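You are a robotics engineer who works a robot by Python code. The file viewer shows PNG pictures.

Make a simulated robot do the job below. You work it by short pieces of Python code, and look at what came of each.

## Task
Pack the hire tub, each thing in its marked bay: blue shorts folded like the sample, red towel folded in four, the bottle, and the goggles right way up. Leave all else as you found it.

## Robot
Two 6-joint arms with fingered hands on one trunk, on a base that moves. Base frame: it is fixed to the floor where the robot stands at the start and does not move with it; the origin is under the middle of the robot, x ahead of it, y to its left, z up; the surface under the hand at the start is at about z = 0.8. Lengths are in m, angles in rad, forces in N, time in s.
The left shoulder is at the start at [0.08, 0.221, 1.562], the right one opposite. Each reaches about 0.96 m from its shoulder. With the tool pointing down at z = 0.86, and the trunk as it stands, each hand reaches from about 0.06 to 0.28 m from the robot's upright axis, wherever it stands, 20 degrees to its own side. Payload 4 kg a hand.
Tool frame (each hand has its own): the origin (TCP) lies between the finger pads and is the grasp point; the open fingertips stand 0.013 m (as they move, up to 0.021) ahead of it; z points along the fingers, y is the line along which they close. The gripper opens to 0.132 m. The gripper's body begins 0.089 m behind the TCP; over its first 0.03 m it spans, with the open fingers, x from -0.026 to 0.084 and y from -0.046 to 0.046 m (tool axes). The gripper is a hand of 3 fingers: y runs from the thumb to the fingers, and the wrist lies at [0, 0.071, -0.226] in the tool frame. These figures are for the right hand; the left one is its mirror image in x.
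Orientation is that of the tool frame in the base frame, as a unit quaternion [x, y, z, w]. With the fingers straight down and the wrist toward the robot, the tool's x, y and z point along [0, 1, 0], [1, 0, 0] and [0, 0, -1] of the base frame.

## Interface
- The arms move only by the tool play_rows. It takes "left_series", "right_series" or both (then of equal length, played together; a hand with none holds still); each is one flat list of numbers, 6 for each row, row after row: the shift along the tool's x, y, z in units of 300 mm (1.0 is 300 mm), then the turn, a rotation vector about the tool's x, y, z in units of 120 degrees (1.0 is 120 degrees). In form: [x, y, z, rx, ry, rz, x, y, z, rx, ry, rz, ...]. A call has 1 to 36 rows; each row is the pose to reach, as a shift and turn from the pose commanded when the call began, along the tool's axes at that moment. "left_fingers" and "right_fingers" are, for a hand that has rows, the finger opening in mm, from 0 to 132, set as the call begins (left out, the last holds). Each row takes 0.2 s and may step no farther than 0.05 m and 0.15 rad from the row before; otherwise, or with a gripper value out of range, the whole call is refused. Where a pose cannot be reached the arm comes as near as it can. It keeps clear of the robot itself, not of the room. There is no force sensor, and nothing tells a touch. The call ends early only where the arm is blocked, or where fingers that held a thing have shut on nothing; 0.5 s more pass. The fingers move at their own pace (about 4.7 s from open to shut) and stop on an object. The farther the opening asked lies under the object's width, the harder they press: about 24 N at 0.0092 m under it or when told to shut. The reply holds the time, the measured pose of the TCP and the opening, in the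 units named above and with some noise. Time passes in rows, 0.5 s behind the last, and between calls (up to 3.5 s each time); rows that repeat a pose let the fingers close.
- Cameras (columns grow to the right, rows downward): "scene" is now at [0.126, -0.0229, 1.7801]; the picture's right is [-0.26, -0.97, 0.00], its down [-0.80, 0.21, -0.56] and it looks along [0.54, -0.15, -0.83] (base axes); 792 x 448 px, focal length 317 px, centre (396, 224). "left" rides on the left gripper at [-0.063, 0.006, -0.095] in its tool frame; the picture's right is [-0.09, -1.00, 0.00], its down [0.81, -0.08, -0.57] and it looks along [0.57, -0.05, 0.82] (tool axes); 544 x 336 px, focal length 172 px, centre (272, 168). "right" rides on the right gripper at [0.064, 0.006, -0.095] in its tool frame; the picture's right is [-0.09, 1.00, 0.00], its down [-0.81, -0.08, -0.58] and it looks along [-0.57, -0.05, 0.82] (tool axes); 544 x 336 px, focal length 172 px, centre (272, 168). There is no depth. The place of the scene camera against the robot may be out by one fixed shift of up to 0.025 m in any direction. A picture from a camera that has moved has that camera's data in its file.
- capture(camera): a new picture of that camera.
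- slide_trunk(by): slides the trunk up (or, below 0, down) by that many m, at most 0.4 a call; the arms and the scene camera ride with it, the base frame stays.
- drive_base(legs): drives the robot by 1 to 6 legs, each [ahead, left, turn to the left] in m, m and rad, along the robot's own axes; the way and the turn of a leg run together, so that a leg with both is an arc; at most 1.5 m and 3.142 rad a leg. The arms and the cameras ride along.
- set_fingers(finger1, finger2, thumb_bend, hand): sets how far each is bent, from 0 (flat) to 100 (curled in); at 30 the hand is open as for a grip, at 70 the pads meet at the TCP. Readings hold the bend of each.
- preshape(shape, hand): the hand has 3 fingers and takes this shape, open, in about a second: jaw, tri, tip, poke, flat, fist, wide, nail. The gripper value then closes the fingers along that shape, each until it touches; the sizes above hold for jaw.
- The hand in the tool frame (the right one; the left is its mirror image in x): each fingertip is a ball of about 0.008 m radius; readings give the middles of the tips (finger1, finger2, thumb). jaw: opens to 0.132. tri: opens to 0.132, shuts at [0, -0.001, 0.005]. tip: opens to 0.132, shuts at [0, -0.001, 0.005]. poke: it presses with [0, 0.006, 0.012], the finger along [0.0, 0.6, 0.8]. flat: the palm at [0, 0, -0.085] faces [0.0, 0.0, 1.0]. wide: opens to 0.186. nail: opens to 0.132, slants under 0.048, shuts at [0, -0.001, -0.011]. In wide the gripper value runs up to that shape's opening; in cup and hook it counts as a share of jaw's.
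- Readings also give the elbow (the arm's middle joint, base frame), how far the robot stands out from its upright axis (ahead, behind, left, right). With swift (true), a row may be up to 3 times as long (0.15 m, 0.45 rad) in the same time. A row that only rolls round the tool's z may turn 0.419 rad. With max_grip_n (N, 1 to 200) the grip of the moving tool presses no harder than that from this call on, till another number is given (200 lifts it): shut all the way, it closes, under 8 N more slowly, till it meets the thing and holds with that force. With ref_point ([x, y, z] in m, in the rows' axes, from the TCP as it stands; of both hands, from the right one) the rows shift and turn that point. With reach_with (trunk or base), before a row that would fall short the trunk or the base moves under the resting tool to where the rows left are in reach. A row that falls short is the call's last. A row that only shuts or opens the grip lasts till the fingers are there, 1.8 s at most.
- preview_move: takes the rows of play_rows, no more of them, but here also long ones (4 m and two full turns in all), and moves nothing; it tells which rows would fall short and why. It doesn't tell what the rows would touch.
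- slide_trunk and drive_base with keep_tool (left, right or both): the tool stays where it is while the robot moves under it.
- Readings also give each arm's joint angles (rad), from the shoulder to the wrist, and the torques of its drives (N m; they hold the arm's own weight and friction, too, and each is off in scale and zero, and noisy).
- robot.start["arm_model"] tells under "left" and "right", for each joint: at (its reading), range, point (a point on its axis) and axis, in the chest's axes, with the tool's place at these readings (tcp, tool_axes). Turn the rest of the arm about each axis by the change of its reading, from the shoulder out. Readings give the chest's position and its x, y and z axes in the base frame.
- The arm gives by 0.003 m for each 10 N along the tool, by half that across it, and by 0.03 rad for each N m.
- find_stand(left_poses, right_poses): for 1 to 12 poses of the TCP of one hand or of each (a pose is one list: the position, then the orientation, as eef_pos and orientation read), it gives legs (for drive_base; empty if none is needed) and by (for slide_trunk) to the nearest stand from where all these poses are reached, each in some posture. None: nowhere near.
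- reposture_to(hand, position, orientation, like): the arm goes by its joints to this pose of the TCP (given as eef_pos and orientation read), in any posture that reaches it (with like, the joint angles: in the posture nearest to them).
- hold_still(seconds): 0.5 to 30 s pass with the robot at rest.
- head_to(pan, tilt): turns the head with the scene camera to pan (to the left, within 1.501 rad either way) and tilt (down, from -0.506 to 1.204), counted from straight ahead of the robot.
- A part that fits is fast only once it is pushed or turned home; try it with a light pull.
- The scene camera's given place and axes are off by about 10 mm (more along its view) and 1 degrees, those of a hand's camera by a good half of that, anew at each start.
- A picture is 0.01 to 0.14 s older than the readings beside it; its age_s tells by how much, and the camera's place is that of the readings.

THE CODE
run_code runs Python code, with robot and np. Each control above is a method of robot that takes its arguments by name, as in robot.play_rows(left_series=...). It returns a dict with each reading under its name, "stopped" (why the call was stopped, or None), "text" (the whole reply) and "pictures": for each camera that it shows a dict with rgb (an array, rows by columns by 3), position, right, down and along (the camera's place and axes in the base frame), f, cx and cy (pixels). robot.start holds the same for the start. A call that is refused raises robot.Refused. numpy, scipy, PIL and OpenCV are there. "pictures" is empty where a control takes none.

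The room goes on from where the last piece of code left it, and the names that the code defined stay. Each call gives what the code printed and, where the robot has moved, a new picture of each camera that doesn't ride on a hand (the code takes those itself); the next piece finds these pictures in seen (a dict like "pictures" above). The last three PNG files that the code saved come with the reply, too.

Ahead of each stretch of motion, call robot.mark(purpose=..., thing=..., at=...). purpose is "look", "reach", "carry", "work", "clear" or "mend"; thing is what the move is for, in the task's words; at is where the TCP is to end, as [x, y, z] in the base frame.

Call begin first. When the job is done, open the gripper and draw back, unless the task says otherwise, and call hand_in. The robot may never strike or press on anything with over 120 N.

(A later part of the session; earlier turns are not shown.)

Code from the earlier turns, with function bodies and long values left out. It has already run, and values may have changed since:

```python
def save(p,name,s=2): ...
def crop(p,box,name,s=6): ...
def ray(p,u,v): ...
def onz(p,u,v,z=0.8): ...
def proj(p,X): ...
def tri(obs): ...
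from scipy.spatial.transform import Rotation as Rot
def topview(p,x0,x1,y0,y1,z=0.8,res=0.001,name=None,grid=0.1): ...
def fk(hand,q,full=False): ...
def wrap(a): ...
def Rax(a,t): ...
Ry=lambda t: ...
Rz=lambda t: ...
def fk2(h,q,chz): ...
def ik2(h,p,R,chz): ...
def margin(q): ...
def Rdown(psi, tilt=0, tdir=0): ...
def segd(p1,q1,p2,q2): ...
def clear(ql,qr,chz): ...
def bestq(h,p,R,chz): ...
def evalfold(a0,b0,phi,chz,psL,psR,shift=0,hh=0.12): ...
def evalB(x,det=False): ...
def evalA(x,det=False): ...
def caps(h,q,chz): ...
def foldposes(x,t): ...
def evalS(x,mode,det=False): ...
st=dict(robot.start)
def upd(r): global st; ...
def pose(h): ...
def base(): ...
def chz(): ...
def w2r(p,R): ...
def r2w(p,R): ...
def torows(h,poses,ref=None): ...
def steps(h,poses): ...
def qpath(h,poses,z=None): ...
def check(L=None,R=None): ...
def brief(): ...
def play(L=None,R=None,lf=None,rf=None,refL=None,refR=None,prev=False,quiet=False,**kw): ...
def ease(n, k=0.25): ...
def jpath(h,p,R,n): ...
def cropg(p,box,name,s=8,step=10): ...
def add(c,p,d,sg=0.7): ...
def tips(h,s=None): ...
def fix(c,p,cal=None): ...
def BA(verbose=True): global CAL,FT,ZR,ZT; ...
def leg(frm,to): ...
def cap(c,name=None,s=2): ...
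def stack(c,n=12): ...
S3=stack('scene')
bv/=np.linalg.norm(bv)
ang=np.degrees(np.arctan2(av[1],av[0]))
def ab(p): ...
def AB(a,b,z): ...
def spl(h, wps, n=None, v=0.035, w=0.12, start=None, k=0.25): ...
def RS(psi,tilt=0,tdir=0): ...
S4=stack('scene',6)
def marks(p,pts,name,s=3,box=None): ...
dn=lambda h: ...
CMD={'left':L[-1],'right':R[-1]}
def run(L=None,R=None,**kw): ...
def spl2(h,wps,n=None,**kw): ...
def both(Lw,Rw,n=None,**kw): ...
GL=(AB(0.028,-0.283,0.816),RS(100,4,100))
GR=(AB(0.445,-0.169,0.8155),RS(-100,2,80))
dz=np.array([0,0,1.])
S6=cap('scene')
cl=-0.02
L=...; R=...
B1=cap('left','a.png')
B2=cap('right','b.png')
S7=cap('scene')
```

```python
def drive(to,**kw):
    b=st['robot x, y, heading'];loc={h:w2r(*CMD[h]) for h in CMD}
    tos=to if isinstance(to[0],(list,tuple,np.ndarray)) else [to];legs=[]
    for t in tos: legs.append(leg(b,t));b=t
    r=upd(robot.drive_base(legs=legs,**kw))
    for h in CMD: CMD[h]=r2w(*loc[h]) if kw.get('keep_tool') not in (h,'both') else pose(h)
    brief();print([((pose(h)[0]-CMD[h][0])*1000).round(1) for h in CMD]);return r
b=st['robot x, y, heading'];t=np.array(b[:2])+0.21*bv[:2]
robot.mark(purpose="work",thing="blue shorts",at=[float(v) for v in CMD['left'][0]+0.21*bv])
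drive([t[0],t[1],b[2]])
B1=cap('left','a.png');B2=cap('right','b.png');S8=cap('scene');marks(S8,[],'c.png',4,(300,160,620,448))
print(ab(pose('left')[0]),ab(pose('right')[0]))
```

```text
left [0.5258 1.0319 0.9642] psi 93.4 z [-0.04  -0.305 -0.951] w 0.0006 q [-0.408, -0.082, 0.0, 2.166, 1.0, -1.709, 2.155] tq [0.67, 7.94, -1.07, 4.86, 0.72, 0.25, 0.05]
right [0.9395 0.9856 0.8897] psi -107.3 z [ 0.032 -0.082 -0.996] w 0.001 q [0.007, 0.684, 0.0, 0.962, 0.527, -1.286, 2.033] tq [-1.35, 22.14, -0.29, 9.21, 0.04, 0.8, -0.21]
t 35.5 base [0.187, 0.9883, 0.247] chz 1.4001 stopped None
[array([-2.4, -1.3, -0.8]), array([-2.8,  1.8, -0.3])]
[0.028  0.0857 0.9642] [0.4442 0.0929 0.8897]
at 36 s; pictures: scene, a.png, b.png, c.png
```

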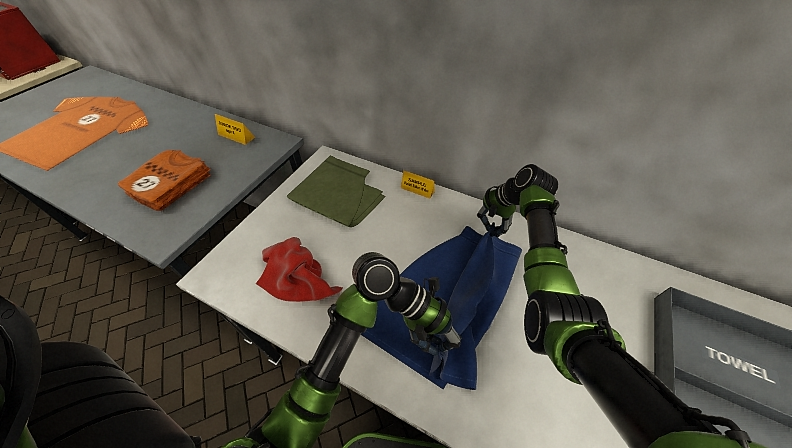

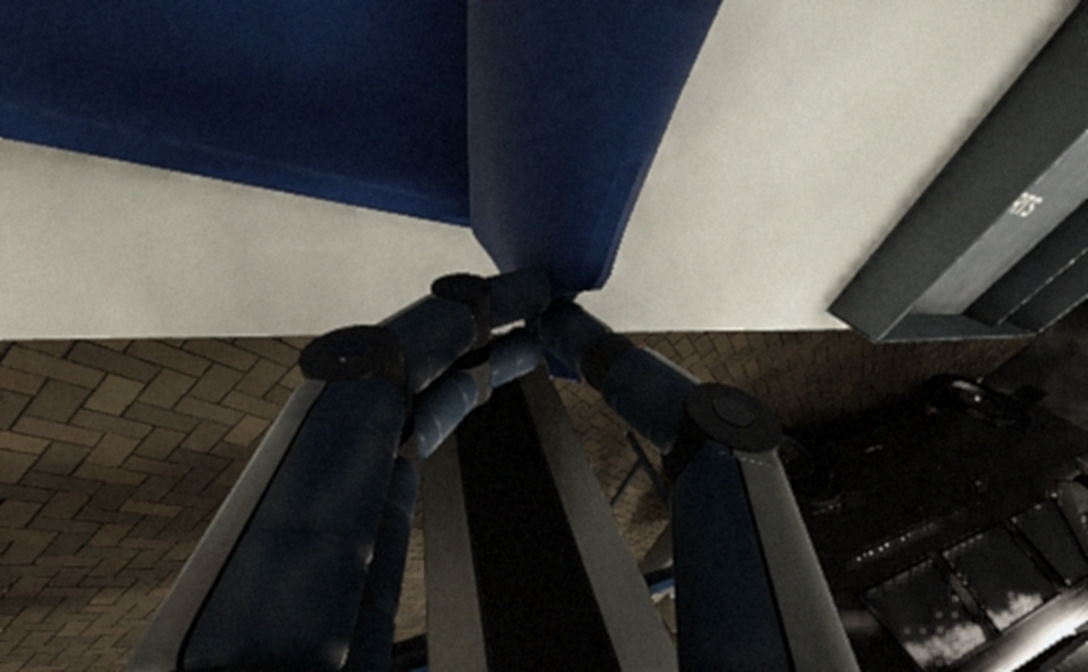

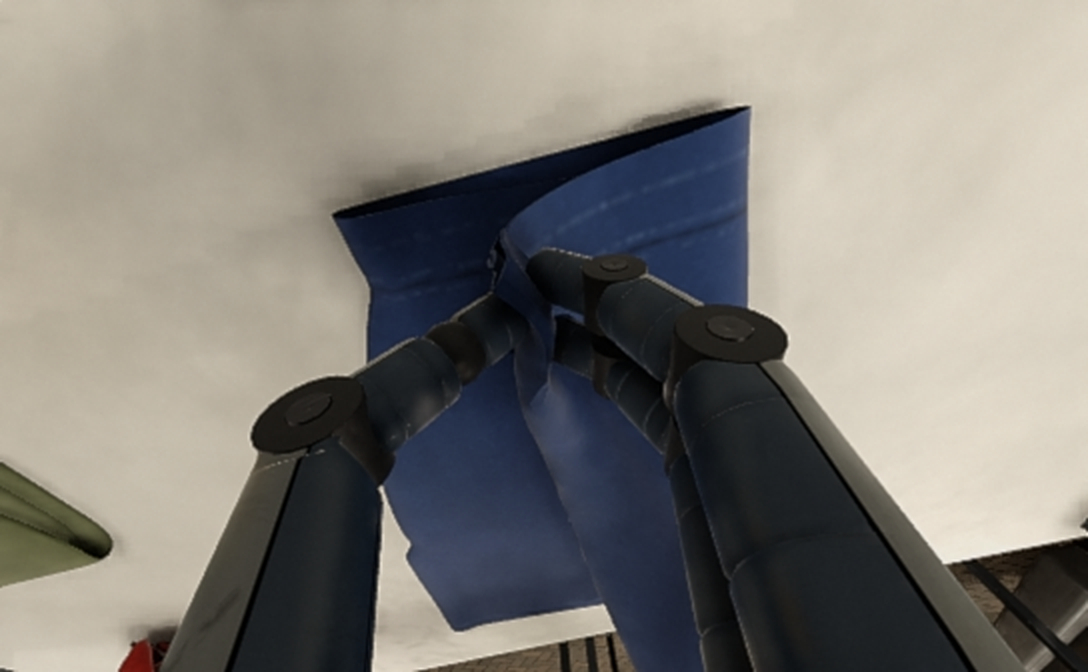

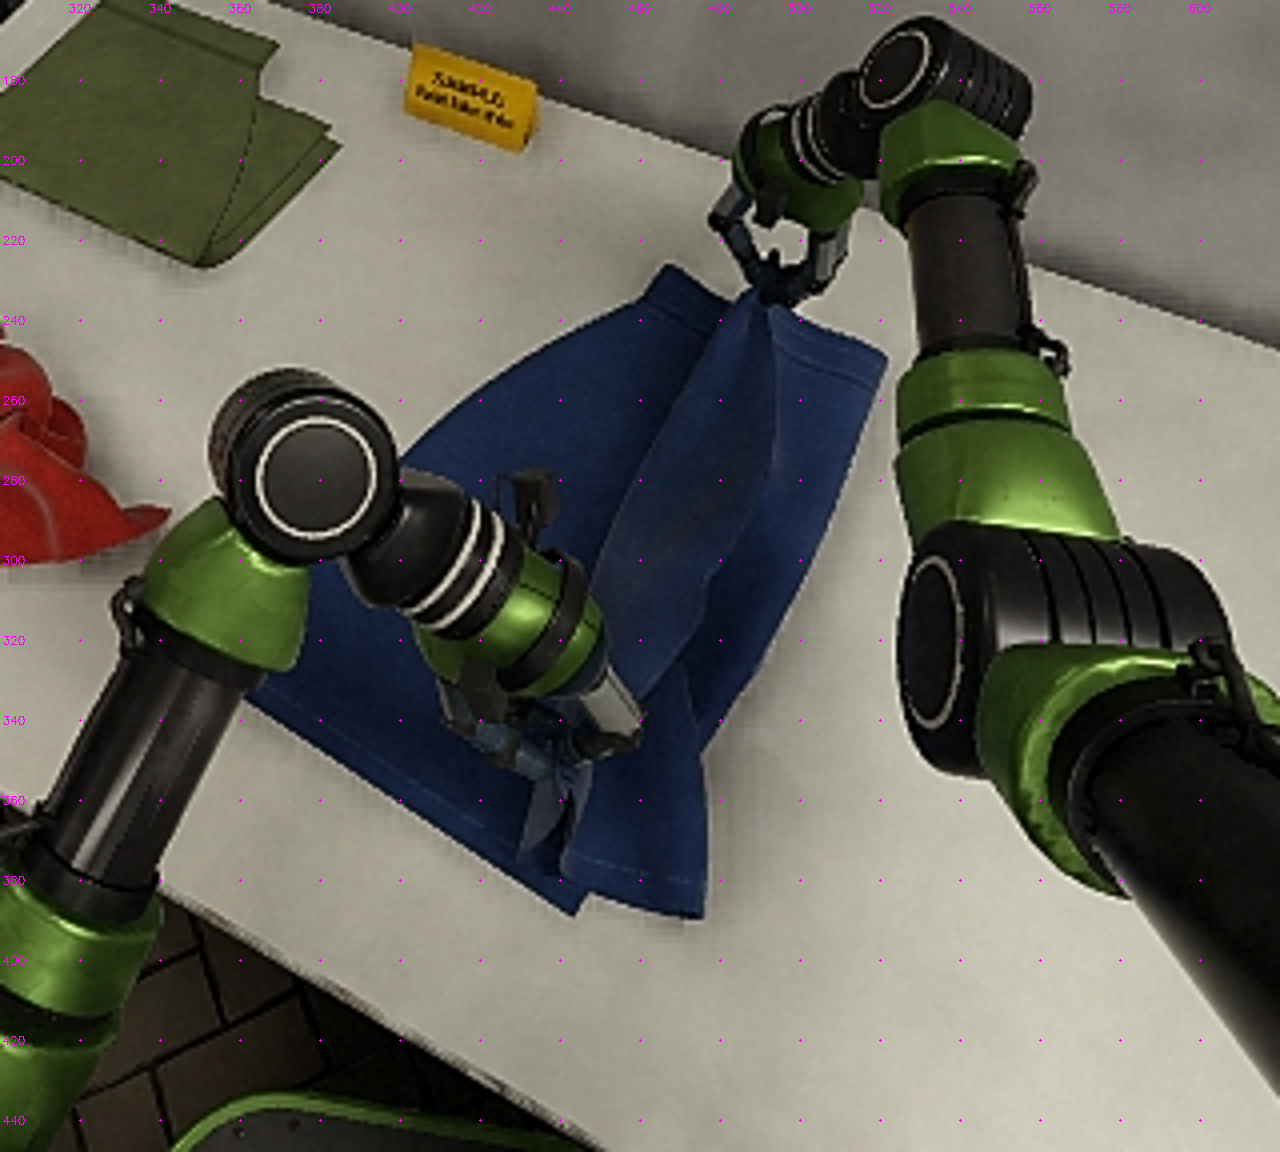

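```python
print('waistL',ab(onz(B2,166.5,107.5,0.812)),ab(onz(S8,467.5,226,0.812)))
print('fold',ab(onz(B2,375,53,0.808)),ab(onz(S8,522,249.5,0.808)))
print('hemL',ab(onz(B2,229,316,0.808)),'hemLi',ab(onz(S8,443.5,389,0.808)),'hemRi',ab(onz(S8,476,389.5,0.808)),'crotch',ab(onz(S8,475.5,347,0.808)))
print('hem pts',ab(onz(B1,0,69,0.808)),ab(onz(B1,235,113,0.808)))
```

```text
waistL [0.4841 0.1801 0.812 ] [0.4918 0.1746 0.812 ]
fold [ 0.4758 -0.013   0.808 ] [ 0.4934 -0.0097  0.808 ]
hemL [0.0069 0.3178 0.808 ] hemLi [0.0049 0.0362 0.808 ] hemRi [ 0.0426 -0.0307  0.808 ] crotch [0.1349 0.0065 0.808 ]
hem pts [0.0088 0.2925 0.808 ] [0.0025 0.0813 0.808 ]
at 36 s; pictures: none, as the robot has not moved
```

```python
for h in CMD: CMD[h]=(pose(h)[0]+[0,0,0.0006],CMD[h][1])
L,R=both([(AB(0.031,0.19,0.935),RS(100,24,-90)),(AB(0.033,0.262,0.87),RS(100,29,-90)),(AB(0.034,0.28,0.836),RS(100,30,-90))],
         [(AB(0.447,0.108,0.877),RS(-100,13,-70)),(AB(0.449,0.124,0.852),RS(-100,21,-75)),(AB(0.45,0.13,0.834),RS(-100,25,-78))],n=14)
check(L,R);print([round(float(np.linalg.norm(l[0]-r[0])),3) for l,r in zip(L,R)])
```

```text
left n 14 step [0.021 0.02 ] min margin -0.01 at 11 max dq 0.08 end q [ 0.21  0.04  0.    1.55  1.19 -2.02  1.51]
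right n 14 step [0.007 0.03 ] min margin -1.00 at 11 max dq 0.17 end q None
clearance -1.000 at 11
[0.423, 0.423, 0.423, 0.424, 0.426, 0.428, 0.429, 0.432, 0.434, 0.436, 0.438, 0.44, 0.442, 0.442]
at 36 s; pictures: none, as the robot has not moved
```

```python
L,R=both([(AB(0.031,0.19,0.935),RS(101,20,-85)),(AB(0.033,0.26,0.87),RS(103,23,-75)),(AB(0.034,0.277,0.834),RS(104,24,-72))],
         [(AB(0.447,0.108,0.877),RS(-100,11,-55)),(AB(0.448,0.124,0.852),RS(-100,17,-50)),(AB(0.449,0.13,0.832),RS(-100,20,-50))],n=14)
check(L,R)
if min(qpath('left',L)[1]+qpath('right',R)[1])>0.05:
    robot.mark(purpose="work",thing="blue shorts",at=[float(v) for v in L[-1][0]])
    run(L,R)
    B1=cap('left','a.png');B2=cap('right','b.png');S9=cap('scene');marks(S9,[],'c.png',4,(280,160,600,448))
```

```text
left n 14 step [0.021 0.018] min margin 0.09 at 9 max dq 0.07 end q [ 0.2  -0.07  0.    1.71  1.12 -1.88  1.47]
right n 14 step [0.007 0.024] min margin 0.36 at 13 max dq 0.04 end q [-0.13  0.72  0.    0.71  0.27 -0.96  2.06]
clearance 0.118 at 0
left [0.5553 1.2219 0.8329] psi 96.7 z [ 0.077 -0.397 -0.915] w 0.0005 q [0.204, -0.07, 0.0, 1.717, 1.115, -1.88, 1.47] tq [1.05, 7.26, -0.81, 4.62, 0.33, -0.48, 0.17]
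right [0.9484 1.0234 0.8313] psi -108.7 z [ 0.184 -0.286 -0.94 ] w 0.0012 q [-0.138, 0.728, 0.0, 0.705, 0.271, -0.962, 2.058] tq [0.16, 22.34, -0.02, 9.34, -0.62, 1.27, -0.47]
t 39.3 base [0.187, 0.9882, 0.247] chz 1.4001 stopped None
left meas-cmd mm [-1.   1.1 -1.1] rot [0.002 0.001 0.007]
right meas-cmd mm [-0.6  1.6 -0.7] rot [0.    0.002 0.007]
at 39 s; pictures: scene, a.png, b.png, c.png
```

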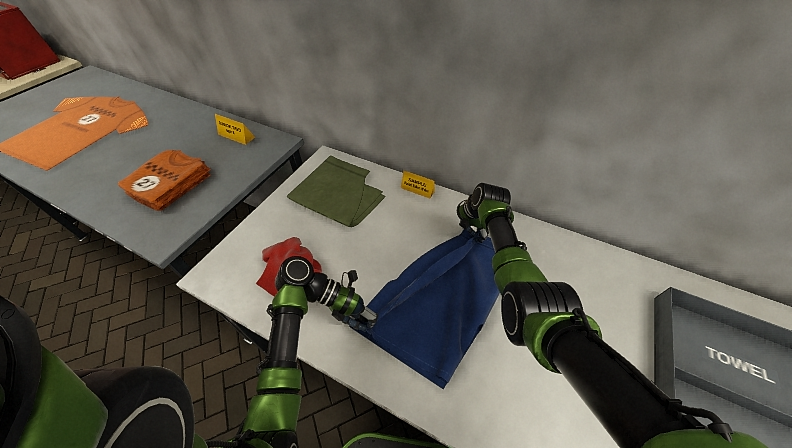

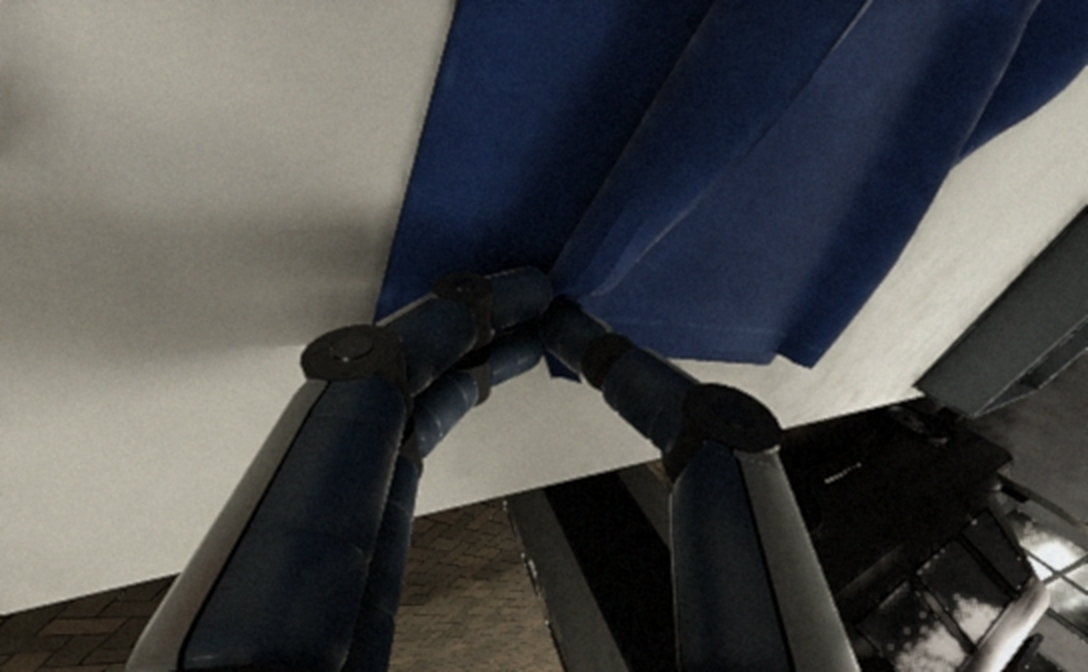

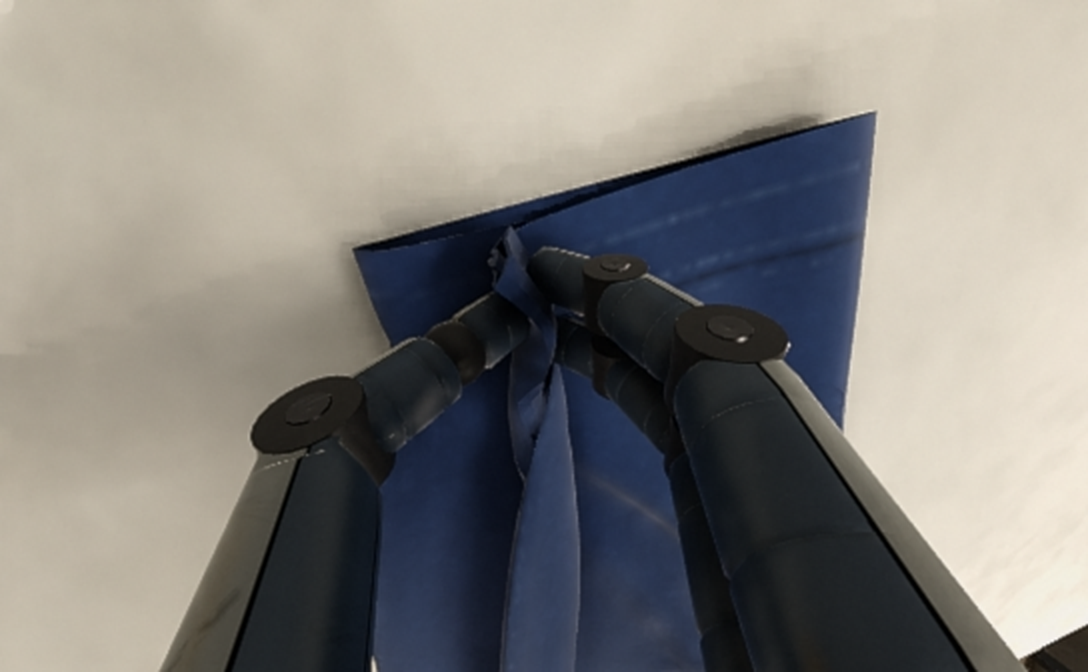

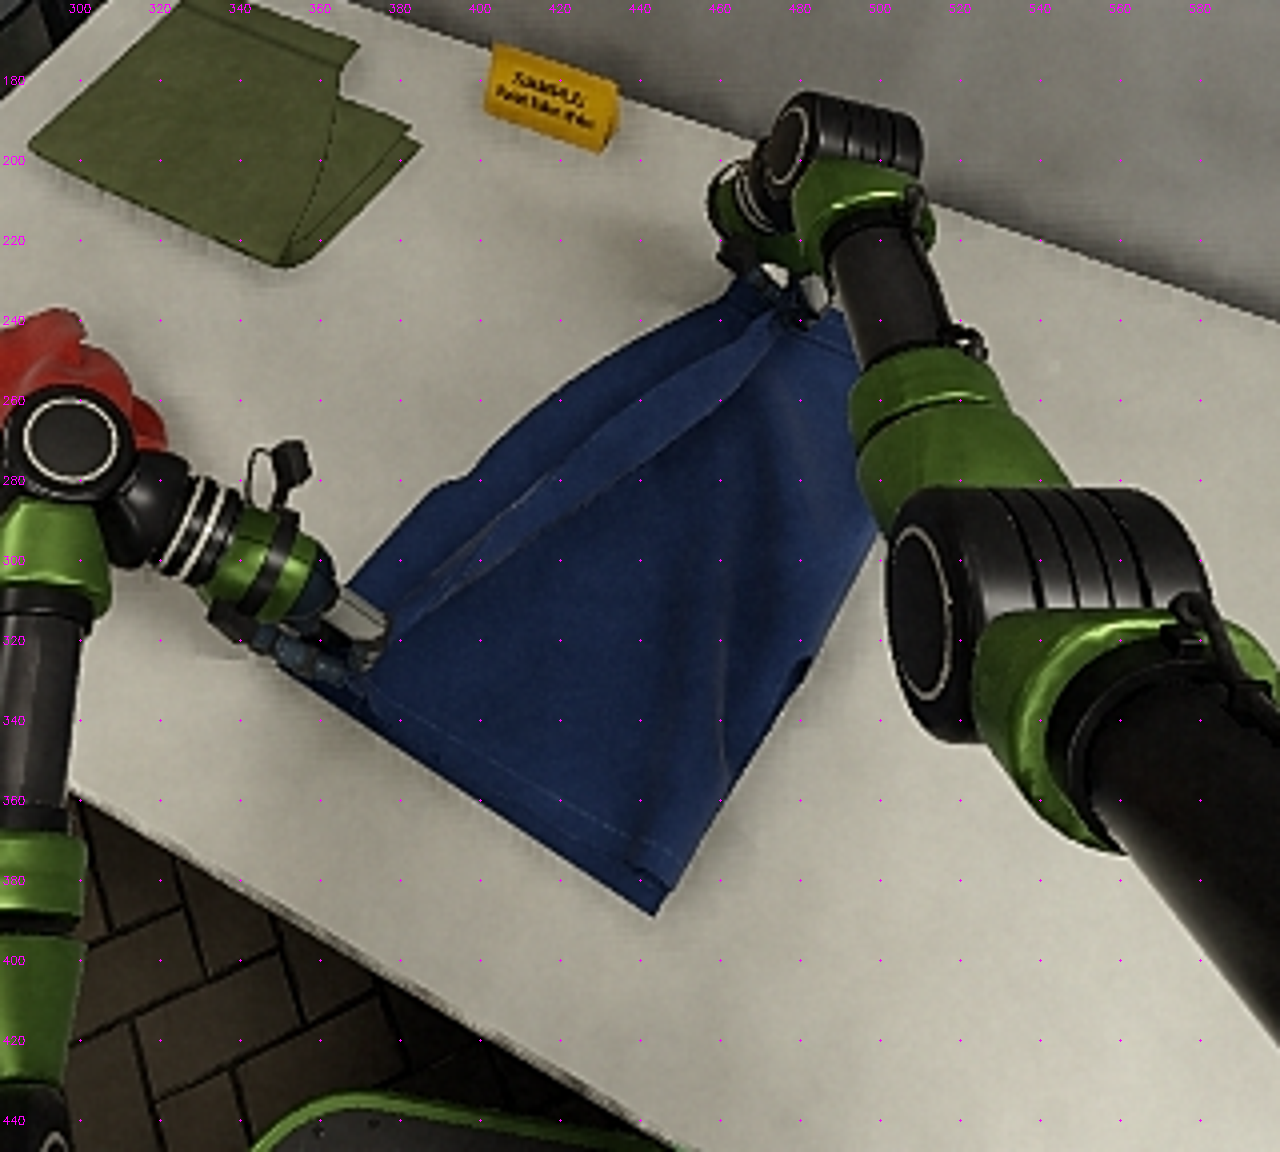

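```python
Lw=[(AB(0.036,0.295,0.832),RS(104,15,-72)),(AB(0.04,0.345,0.83),RS(104,3,-72)),(AB(0.045,0.365,0.845),RS(106,0,-72)),(AB(0.06,0.37,0.93),RS(115,5,0))]
Rw=[(AB(0.447,0.148,0.831),RS(-100,14,-40)),(AB(0.44,0.2,0.83),RS(-100,8,0)),(AB(0.437,0.215,0.845),RS(-100,8,0)),(AB(0.43,0.2,0.93),RS(-100,8,0))]
L1,R1=both(Lw[:2],Rw[:2],n=10,k=0.15)
L=[CMD['left']]*2+L1+spl('left',Lw[2:],6,start=L1[-1],k=0.15);R=[CMD['right']]*2+R1+spl('right',Rw[2:],6,start=R1[-1],k=0.15)
check(L,R)
if min(qpath('left',L)[1]+qpath('right',R)[1])>0.02:
    robot.mark(purpose="clear",thing="blue shorts",at=[float(v) for v in L[-1][0]])
    run(L,R,lf=40,rf=40)
    B1=cap('left','a.png');B2=cap('right','b.png');S9=cap('scene');marks(S9,[],'c.png',4,(280,160,600,448))
```

```text
left n 18 step [0.023 0.042] min margin 0.06 at 17 max dq 0.06 end q [ 0.19  0.05  0.    2.    0.81 -1.94  1.77]
right n 18 step [0.022 0.032] min margin 0.13 at 11 max dq 0.12 end q [-0.15  0.7   0.    1.02  0.5  -1.17  2.15]
clearance 0.275 at 16
left [0.592  1.3115 0.9291] psi 107.9 z [ 0.086 -0.007 -0.996] w 0.0407 q [0.19, 0.045, 0.0, 2.011, 0.803, -1.943, 1.766] tq [0.36, 10.02, -0.79, 5.12, 0.47, 0.1, -0.02]
right [0.9391 1.0945 0.9286] psi -107.1 z [ 0.134 -0.02  -0.991] w 0.0408 q [-0.15, 0.71, 0.0, 1.007, 0.496, -1.173, 2.152] tq [-1.58, 21.75, -0.45, 9.47, -0.1, 0.64, -0.09]
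t 44.2 base [0.187, 0.9882, 0.247] chz 1.4001 stopped None
left meas-cmd mm [-2.   1.8 -0.9] rot [0.004 0.    0.006]
right meas-cmd mm [-0.1  0.9 -1.4] rot [-0.003  0.004  0.003]
at 44 s; pictures: scene, a.png, b.png, c.png
```

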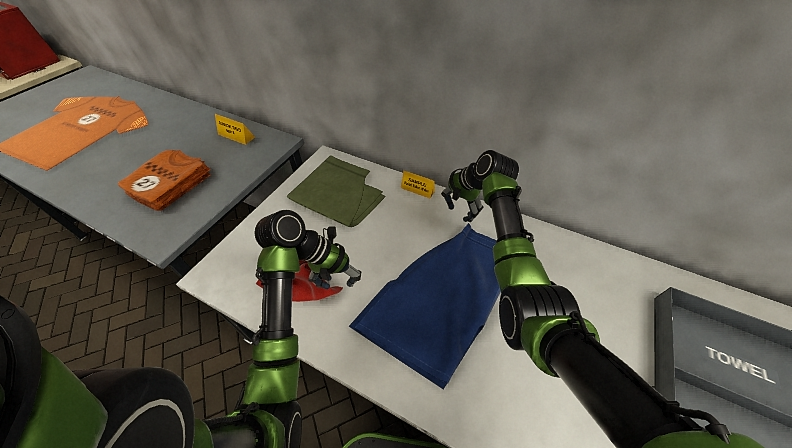

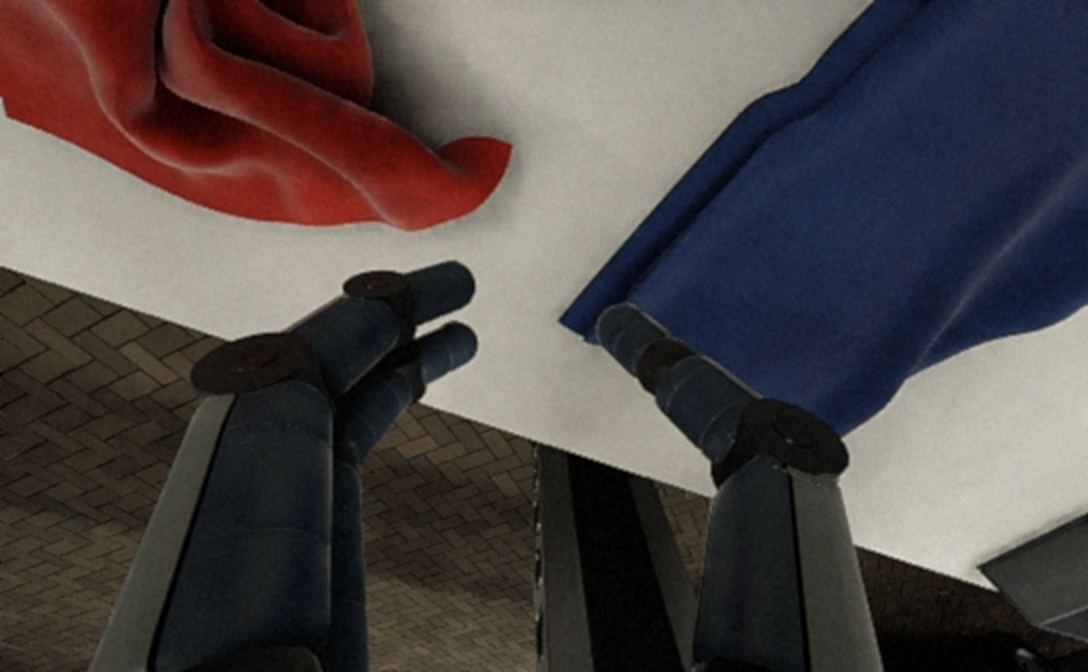

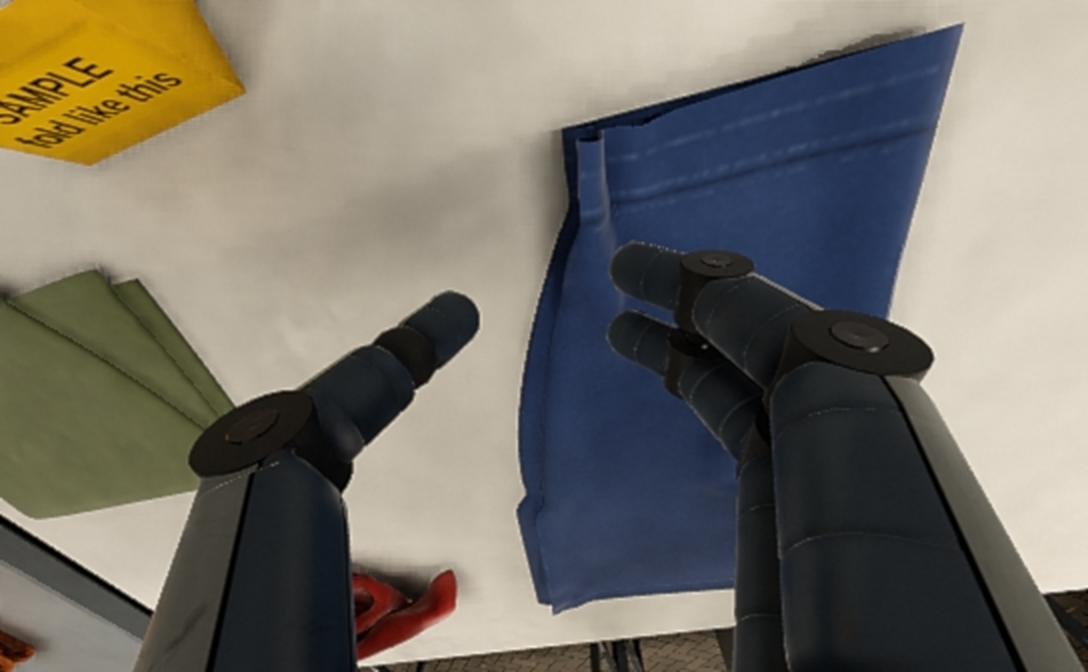

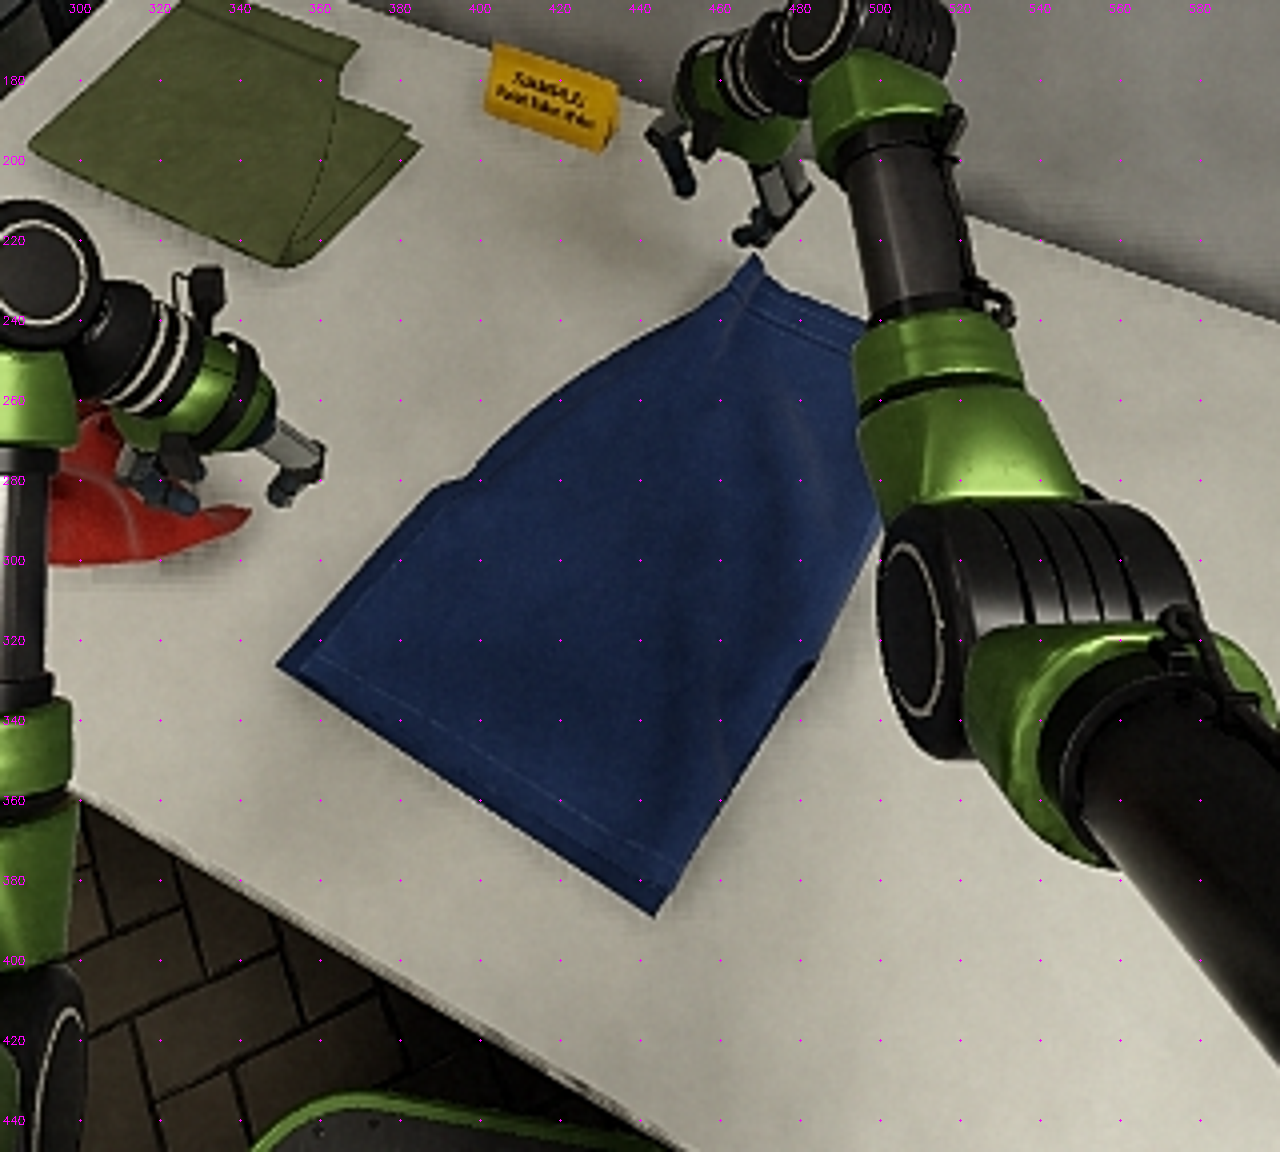

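```python
S9=stack('scene',8);B2=stack('right',8)
cropg(S9,(280,148,392,236),'c1.png',12)
cropg(B2,(0,120,130,270),'c2.png',8)
topview(S9,0.38,1.2,0.85,1.8,z=0.81,name='t1.png',res=0.0008)
```

```text
at 44 s; pictures: c1.png, c2.png, t1.png
```

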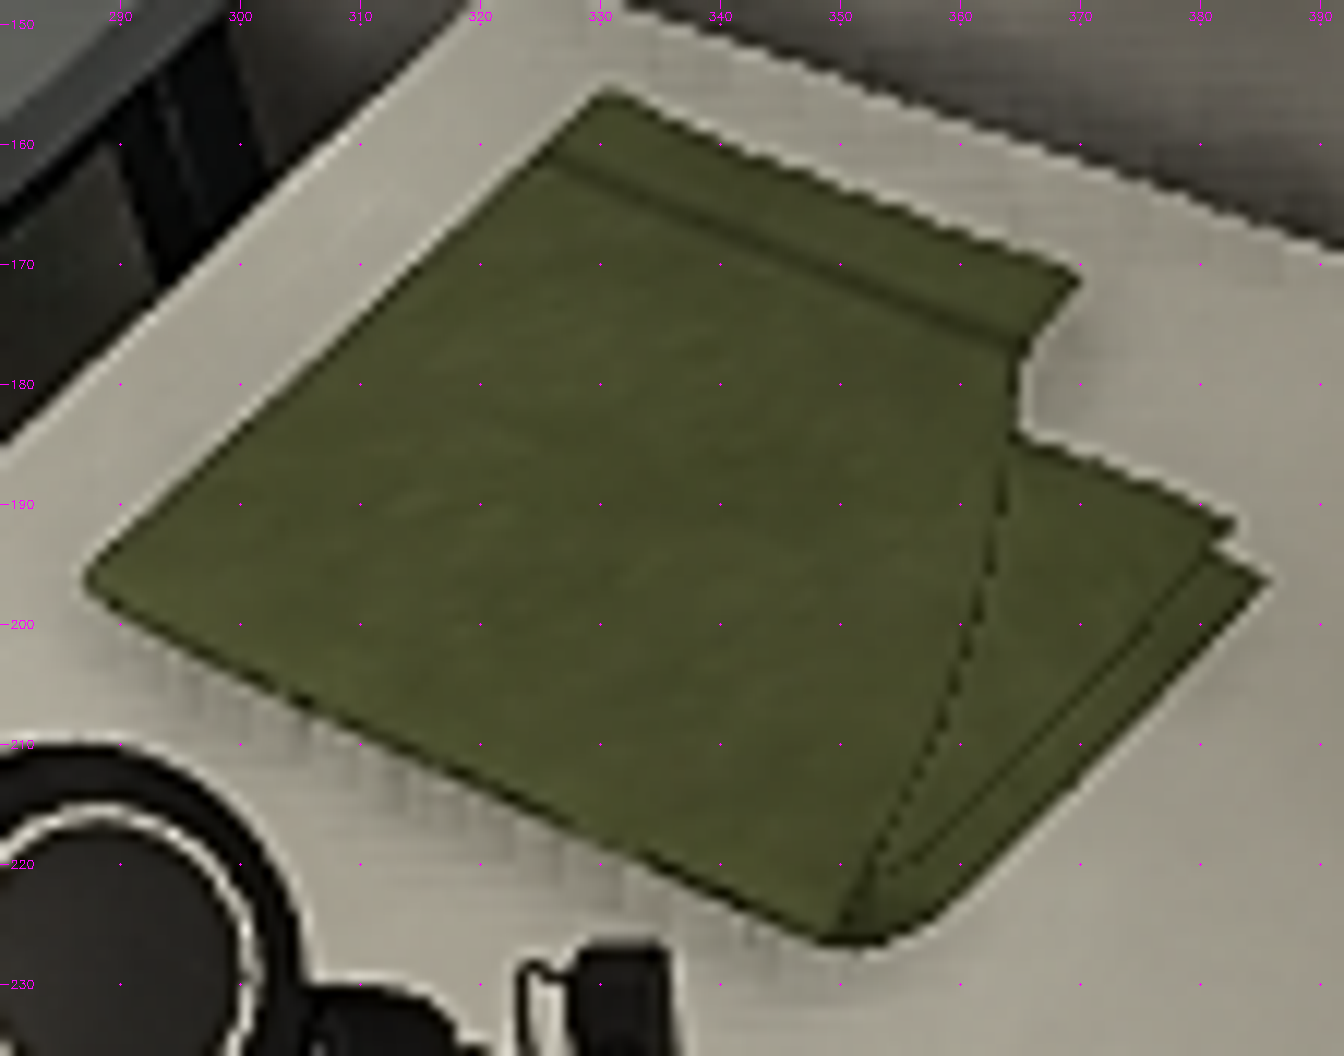

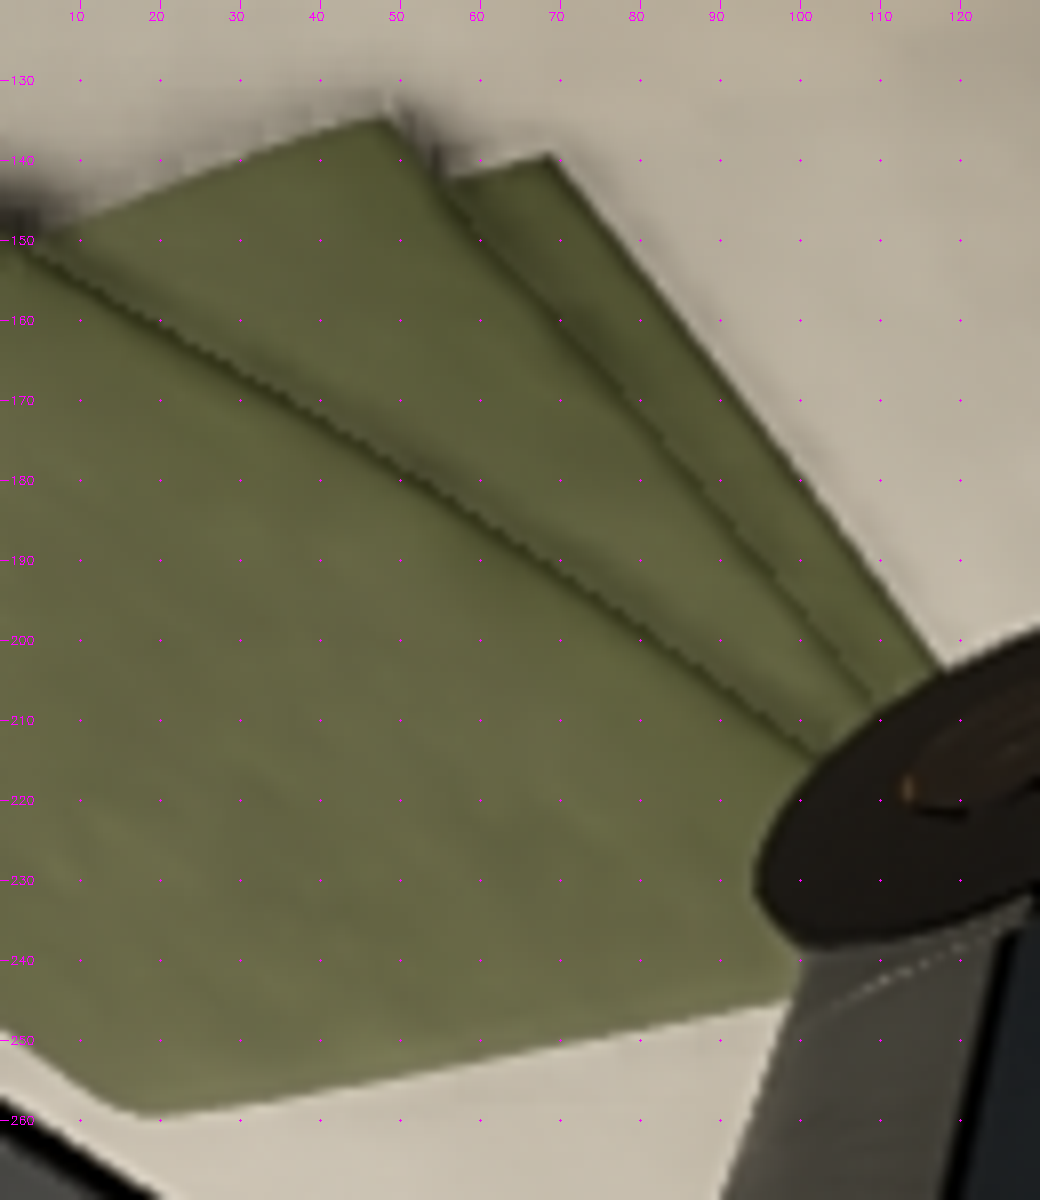

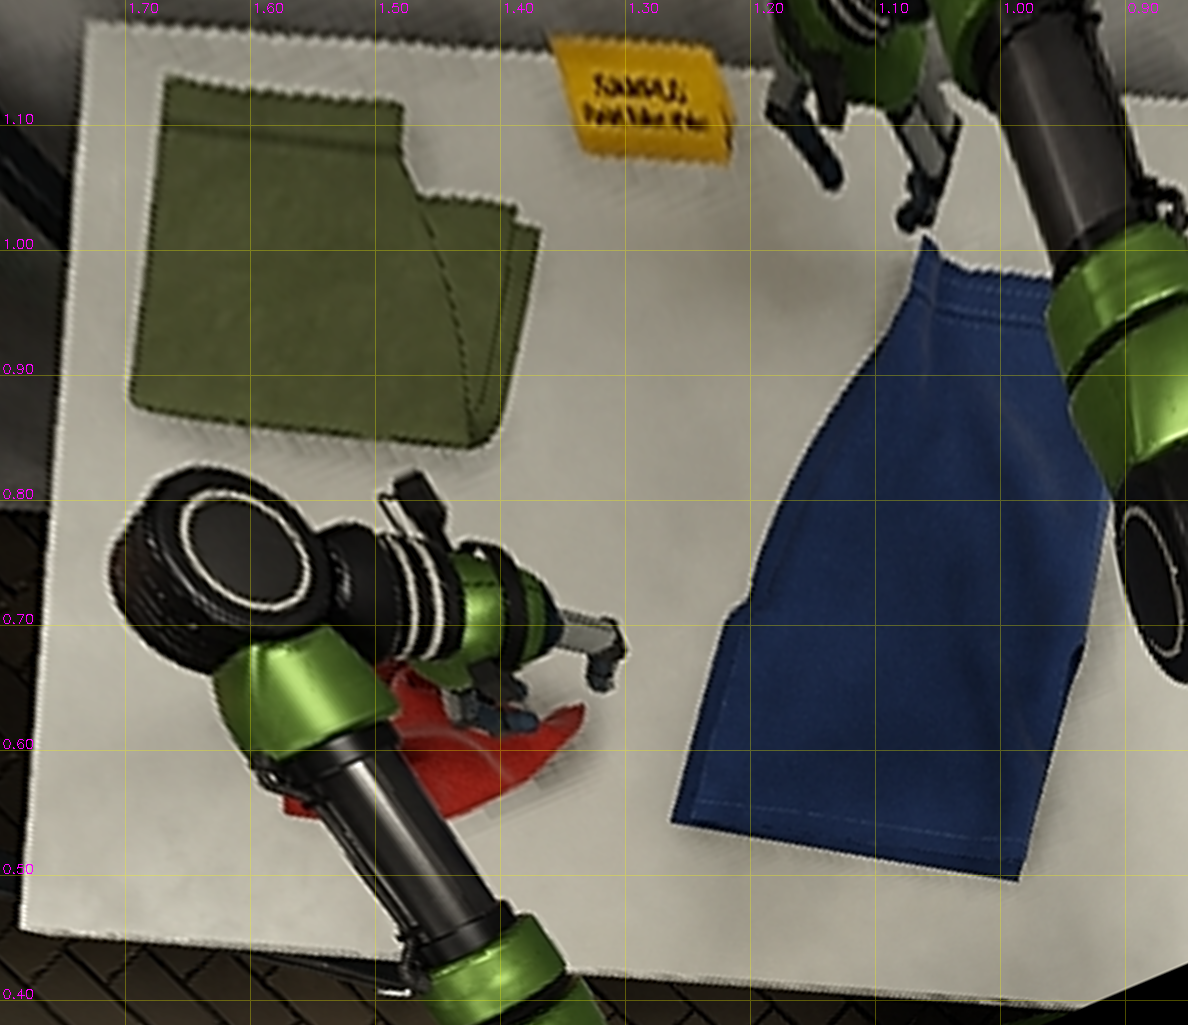

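```python
for n,a,b in [('h1',(385.8,196.3),(69,139)),('h2',(383,191.3),(48.5,134.5)),('fl',(287,196),(15,258))]:
    X,e=tri([(S9,*a),(B2,*b)]);print(n,X,ab(X),e)
cropg(S4,(238,132,345,212),'c1.png',12)
for z in [0.81,0.82,0.83,0.84]: print(z,ab(onz(S9,370.3,171.2,z)),ab(onz(S3,331.3,182,z)),ab(onz(S9,330.7,155.2,z)),ab(onz(S3,298.7,168.8,z)),ab(onz(S9,350,225,z)))
```

```text
h1 [1.0198 1.3688 0.8069] [0.4747 0.4832 0.8069] [array([0. , 0.1]), array([-0.2, -0. ])]
h2 [1.035  1.3865 0.8102] [0.4874 0.5028 0.8102] [array([0. , 0.3]), array([-1.3, -0.2])]
fl [0.8783 1.6936 0.815 ] [0.2927 0.7872 0.815 ] [array([-0.1, -0.5]), array([ 1.6, -0.3])]
0.81 [0.5566 0.6034 0.81  ] [0.5582 0.6053 0.81  ] [0.5561 0.7946 0.81  ] [0.5527 0.7907 0.81  ] [0.2989 0.516  0.81  ]
0.82 [0.5475 0.5967 0.82  ] [0.5505 0.5976 0.82  ] [0.547  0.7856 0.82  ] [0.5451 0.781  0.82  ] [0.2929 0.5104 0.82  ]
0.83 [0.5384 0.59   0.83  ] [0.5429 0.5898 0.83  ] [0.5379 0.7766 0.83  ] [0.5375 0.7714 0.83  ] [0.2869 0.5048 0.83  ]
0.84 [0.5293 0.5834 0.84  ] [0.5352 0.582  0.84  ] [0.5288 0.7676 0.84  ] [0.5299 0.7617 0.84  ] [0.2809 0.4992 0.84  ]
at 44 s; pictures: c1.png
```

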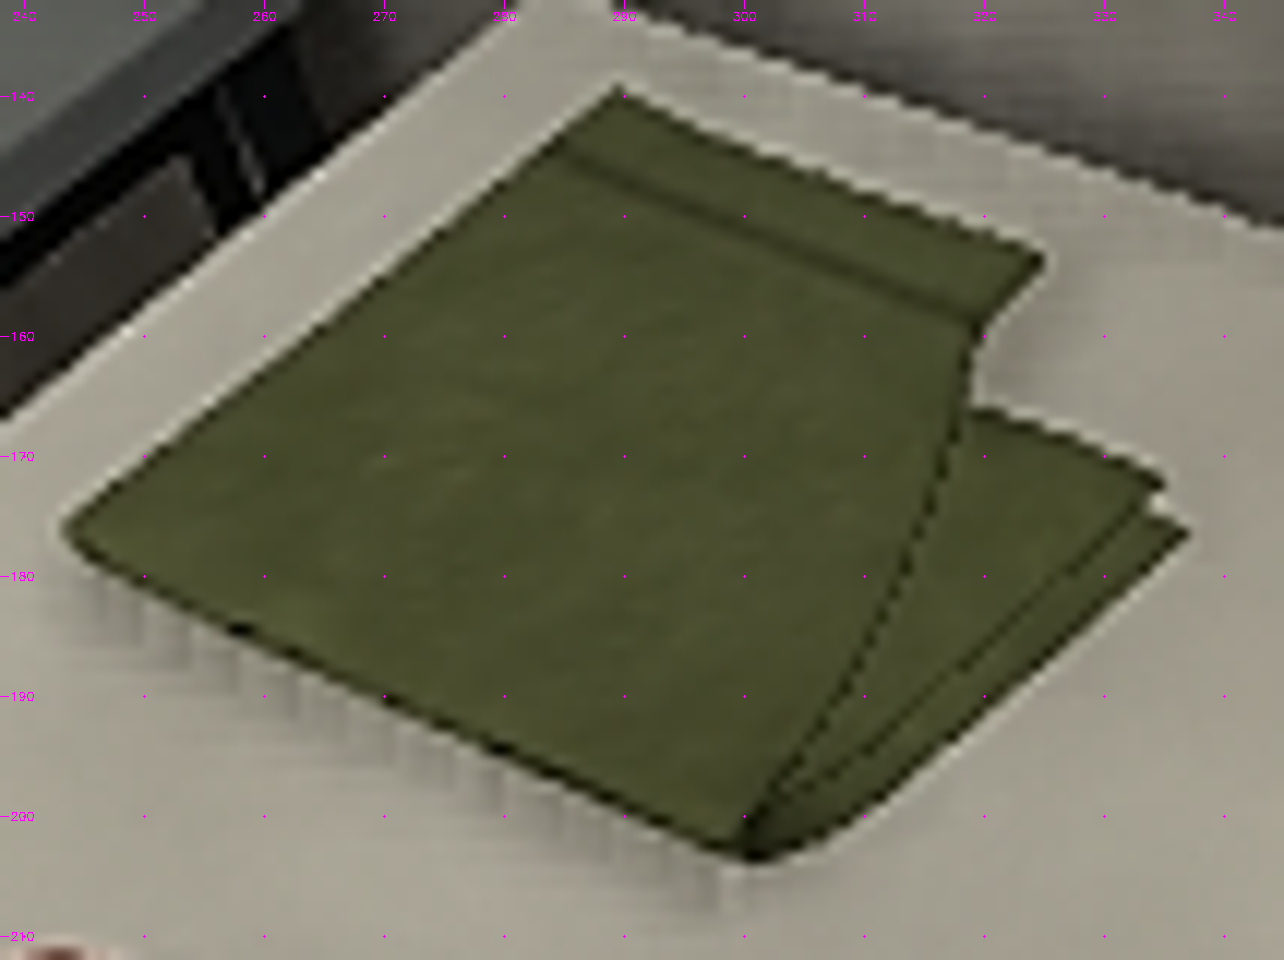

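```python
print('outer',ab(onz(B2,281.5,65,0.81)),'upper',ab(onz(B2,290,69,0.825)),'centre',ab(onz(B2,481.5,12,0.81)),'edge mid',ab(onz(B2,380,39,0.806)))
print('hem',ab(onz(S9,349,326,0.808)),ab(onz(S9,443.5,389,0.806)),ab(onz(S9,355.5,327.5,0.815)),ab(onz(S9,447.5,382,0.812)),'crotch',ab(onz(S9,484,325,0.81)))
def feas(h,p,R,b,z):
    o=np.array([b[0],b[1],0]);Rb=Rz(b[2]);return bestq(h,Rb.T@(p-o),Rb.T@R,z)
bb=AB(-0.30,0.085,0);BS=[bb[0],bb[1],np.radians(ang)];print(BS)
for z in [1.3,1.34,1.38]:
  for a,zz,tl in [(0.455,0.816,0),(0.35,0.93,0),(0.22,0.99,15),(0.08,0.92,15),(-0.015,0.84,0),(-0.015,0.84,15),(-0.07,0.84,0)]:
    ok=[ps for ps in range(100,181,2) if feas('left',AB(a,0.15,zz),RS(ps,tl,0),BS,z)[1]>0.05]
    print(z,a,zz,tl,(ok[0],ok[-1]) if ok else None, feas('left',AB(a,0.15,zz),RS(140,tl,0),BS,z)[0])
```

```text
outer [0.4838 0.1804 0.81  ] upper [0.4774 0.1734 0.825 ] centre [ 0.4768 -0.0086  0.81  ] edge mid [0.4802 0.0785 0.806 ]
hem [0.0164 0.3187 0.808 ] [0.0053 0.0366 0.806 ] [0.0199 0.2993 0.815 ] [0.0224 0.0349 0.812 ] crotch [0.1997 0.0086 0.81  ]
[np.float64(0.20045564021181594), np.float64(1.0732284367336533), np.float64(-0.12861280178610182)]
1.3 0.455 0.816 0 (100, 180) [-0.1754  0.7612  0.      0.883   0.3794 -1.048   2.5294]
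1.3 0.35 0.93 0 (100, 180) [-0.2102  0.5302  0.      1.6354  0.3064 -1.5298  2.7425]
1.3 0.22 0.99 15 (100, 180) [-0.3228  0.2059  0.      2.3032  0.1792 -1.6095  2.7959]
1.3 0.08 0.92 15 (100, 100) [-0.5275 -0.2737  0.      2.559   0.0182 -1.3738  2.9122]
1.3 -0.015 0.84 0 (100, 180) [-0.6314 -0.4739  0.      2.502   0.0441 -1.3313  3.08  ]
1.3 -0.015 0.84 15 (144, 180) [-0.8647 -0.638   0.      2.5182 -0.2926 -1.0128 -2.9987]
1.3 -0.07 0.84 0 None [-0.8563 -0.6153  0.      2.5736 -0.1063 -1.2679 -2.9882]
1.34 0.455 0.816 0 (114, 180) [-0.1754  0.7809  0.      0.7298  0.4136 -0.9248  2.4676]
1.34 0.35 0.93 0 (100, 180) [-0.2102  0.4848  0.      1.584   0.3089 -1.4375  2.7131]
1.34 0.22 0.99 15 (100, 180) [-0.3228  0.1223  0.      2.259   0.1797 -1.4837  2.7731]
1.34 0.08 0.92 15 (100, 180) [-0.5275 -0.3458  0.      2.4775  0.019  -1.2203  2.9092]
1.34 -0.015 0.84 0 (100, 180) [-0.6314 -0.5111  0.      2.4021  0.0461 -1.1943  3.0735]
1.34 -0.015 0.84 15 (100, 180) [-0.8647 -0.6563  0.      2.4086 -0.3201 -0.8908 -2.9513]
1.34 -0.07 0.84 0 (100, 180) [-0.8563 -0.6451  0.      2.4676 -0.112  -1.133  -2.9723]
1.38 0.455 0.816 0 (136, 180) [-0.1754  0.8541  0.      0.4699  0.4865 -0.7565  2.3587]
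1.38 0.35 0.93 0 (100, 180) [-0.2102  0.4487  0.      1.5194  0.3146 -1.3416  2.6817]
1.38 0.22 0.99 15 (100, 180) [-0.3228  0.0523  0.      2.2022  0.1832 -1.359   2.7499]
1.38 0.08 0.92 15 (100, 180) [-0.5275 -0.3952  0.      2.3861  0.0202 -1.0795  2.9062]
1.38 -0.015 0.84 0 (100, 180) [-0.6314 -0.5295  0.      2.2946  0.0489 -1.0685  3.0669]
1.38 -0.015 0.84 15 (100, 180) [-0.8647 -0.6578  0.      2.2929 -0.3553 -0.7802 -2.899 ]
1.38 -0.07 0.84 0 (100, 180) [-0.8563 -0.6556  0.      2.3554 -0.1198 -1.0111 -2.9562]
at 44 s; pictures: none, as the robot has not moved
```

```python
bb=AB(-0.322,0.085,0)
robot.mark(purpose="reach",thing="blue shorts",at=[float(v) for v in AB(0.455,0.15,0.85)])
drive([bb[0],bb[1],np.radians(ang)])
def slide(by,keep=None):
    r=upd(robot.slide_trunk(by=by,**({'keep_tool':keep} if keep else {})))
    for h in CMD: CMD[h]=(pose(h)[0]+[0,0,0.0004],CMD[h][1])
    brief();return r
slide(-0.075)
upd(robot.head_to(pan=0.0,tilt=0.95))
S10=stack('scene',4);topview(S10,0.35,1.2,0.7,1.5,z=0.81,name='t1.png',res=0.0008)
print(ab(base()[0]))
```

```text
left [0.6742 1.2266 0.9291] psi 86.4 z [ 0.079 -0.036 -0.996] w 0.0407 q [0.19, 0.045, 0.0, 2.011, 0.803, -1.943, 1.765] tq [1.16, 9.23, -0.75, 4.95, 0.49, 0.13, -0.01]
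right [0.9176 0.8979 0.929 ] psi -128.5 z [ 0.118 -0.069 -0.991] w 0.0408 q [-0.15, 0.709, 0.0, 1.011, 0.496, -1.175, 2.154] tq [-1.63, 22.13, -0.47, 9.15, -0.01, 0.63, -0.05]
t 45.9 base [0.1775, 1.0747, -0.128] chz 1.4001 stopped None
[array([ 0.2,  1.8, -0.9]), array([ 1.6,  0.6, -1. ])]
left [0.674  1.2278 0.8542] psi 86.4 z [ 0.079 -0.038 -0.996] w 0.0407 q [0.19, 0.045, 0.0, 2.011, 0.803, -1.944, 1.766] tq [0.54, 9.24, -0.78, 4.73, 0.41, 0.24, -0.02]
right [0.9173 0.8996 0.8548] psi -128.5 z [ 0.118 -0.069 -0.991] w 0.0408 q [-0.152, 0.709, 0.0, 1.014, 0.494, -1.176, 2.154] tq [-1.71, 21.19, -0.23, 8.69, -0.07, 0.82, -0.18]
t 47.5 base [0.1775, 1.075, -0.128] chz 1.3247 stopped None
[-0.323   0.0838  0.    ]
at 49 s; pictures: scene, t1.png
```

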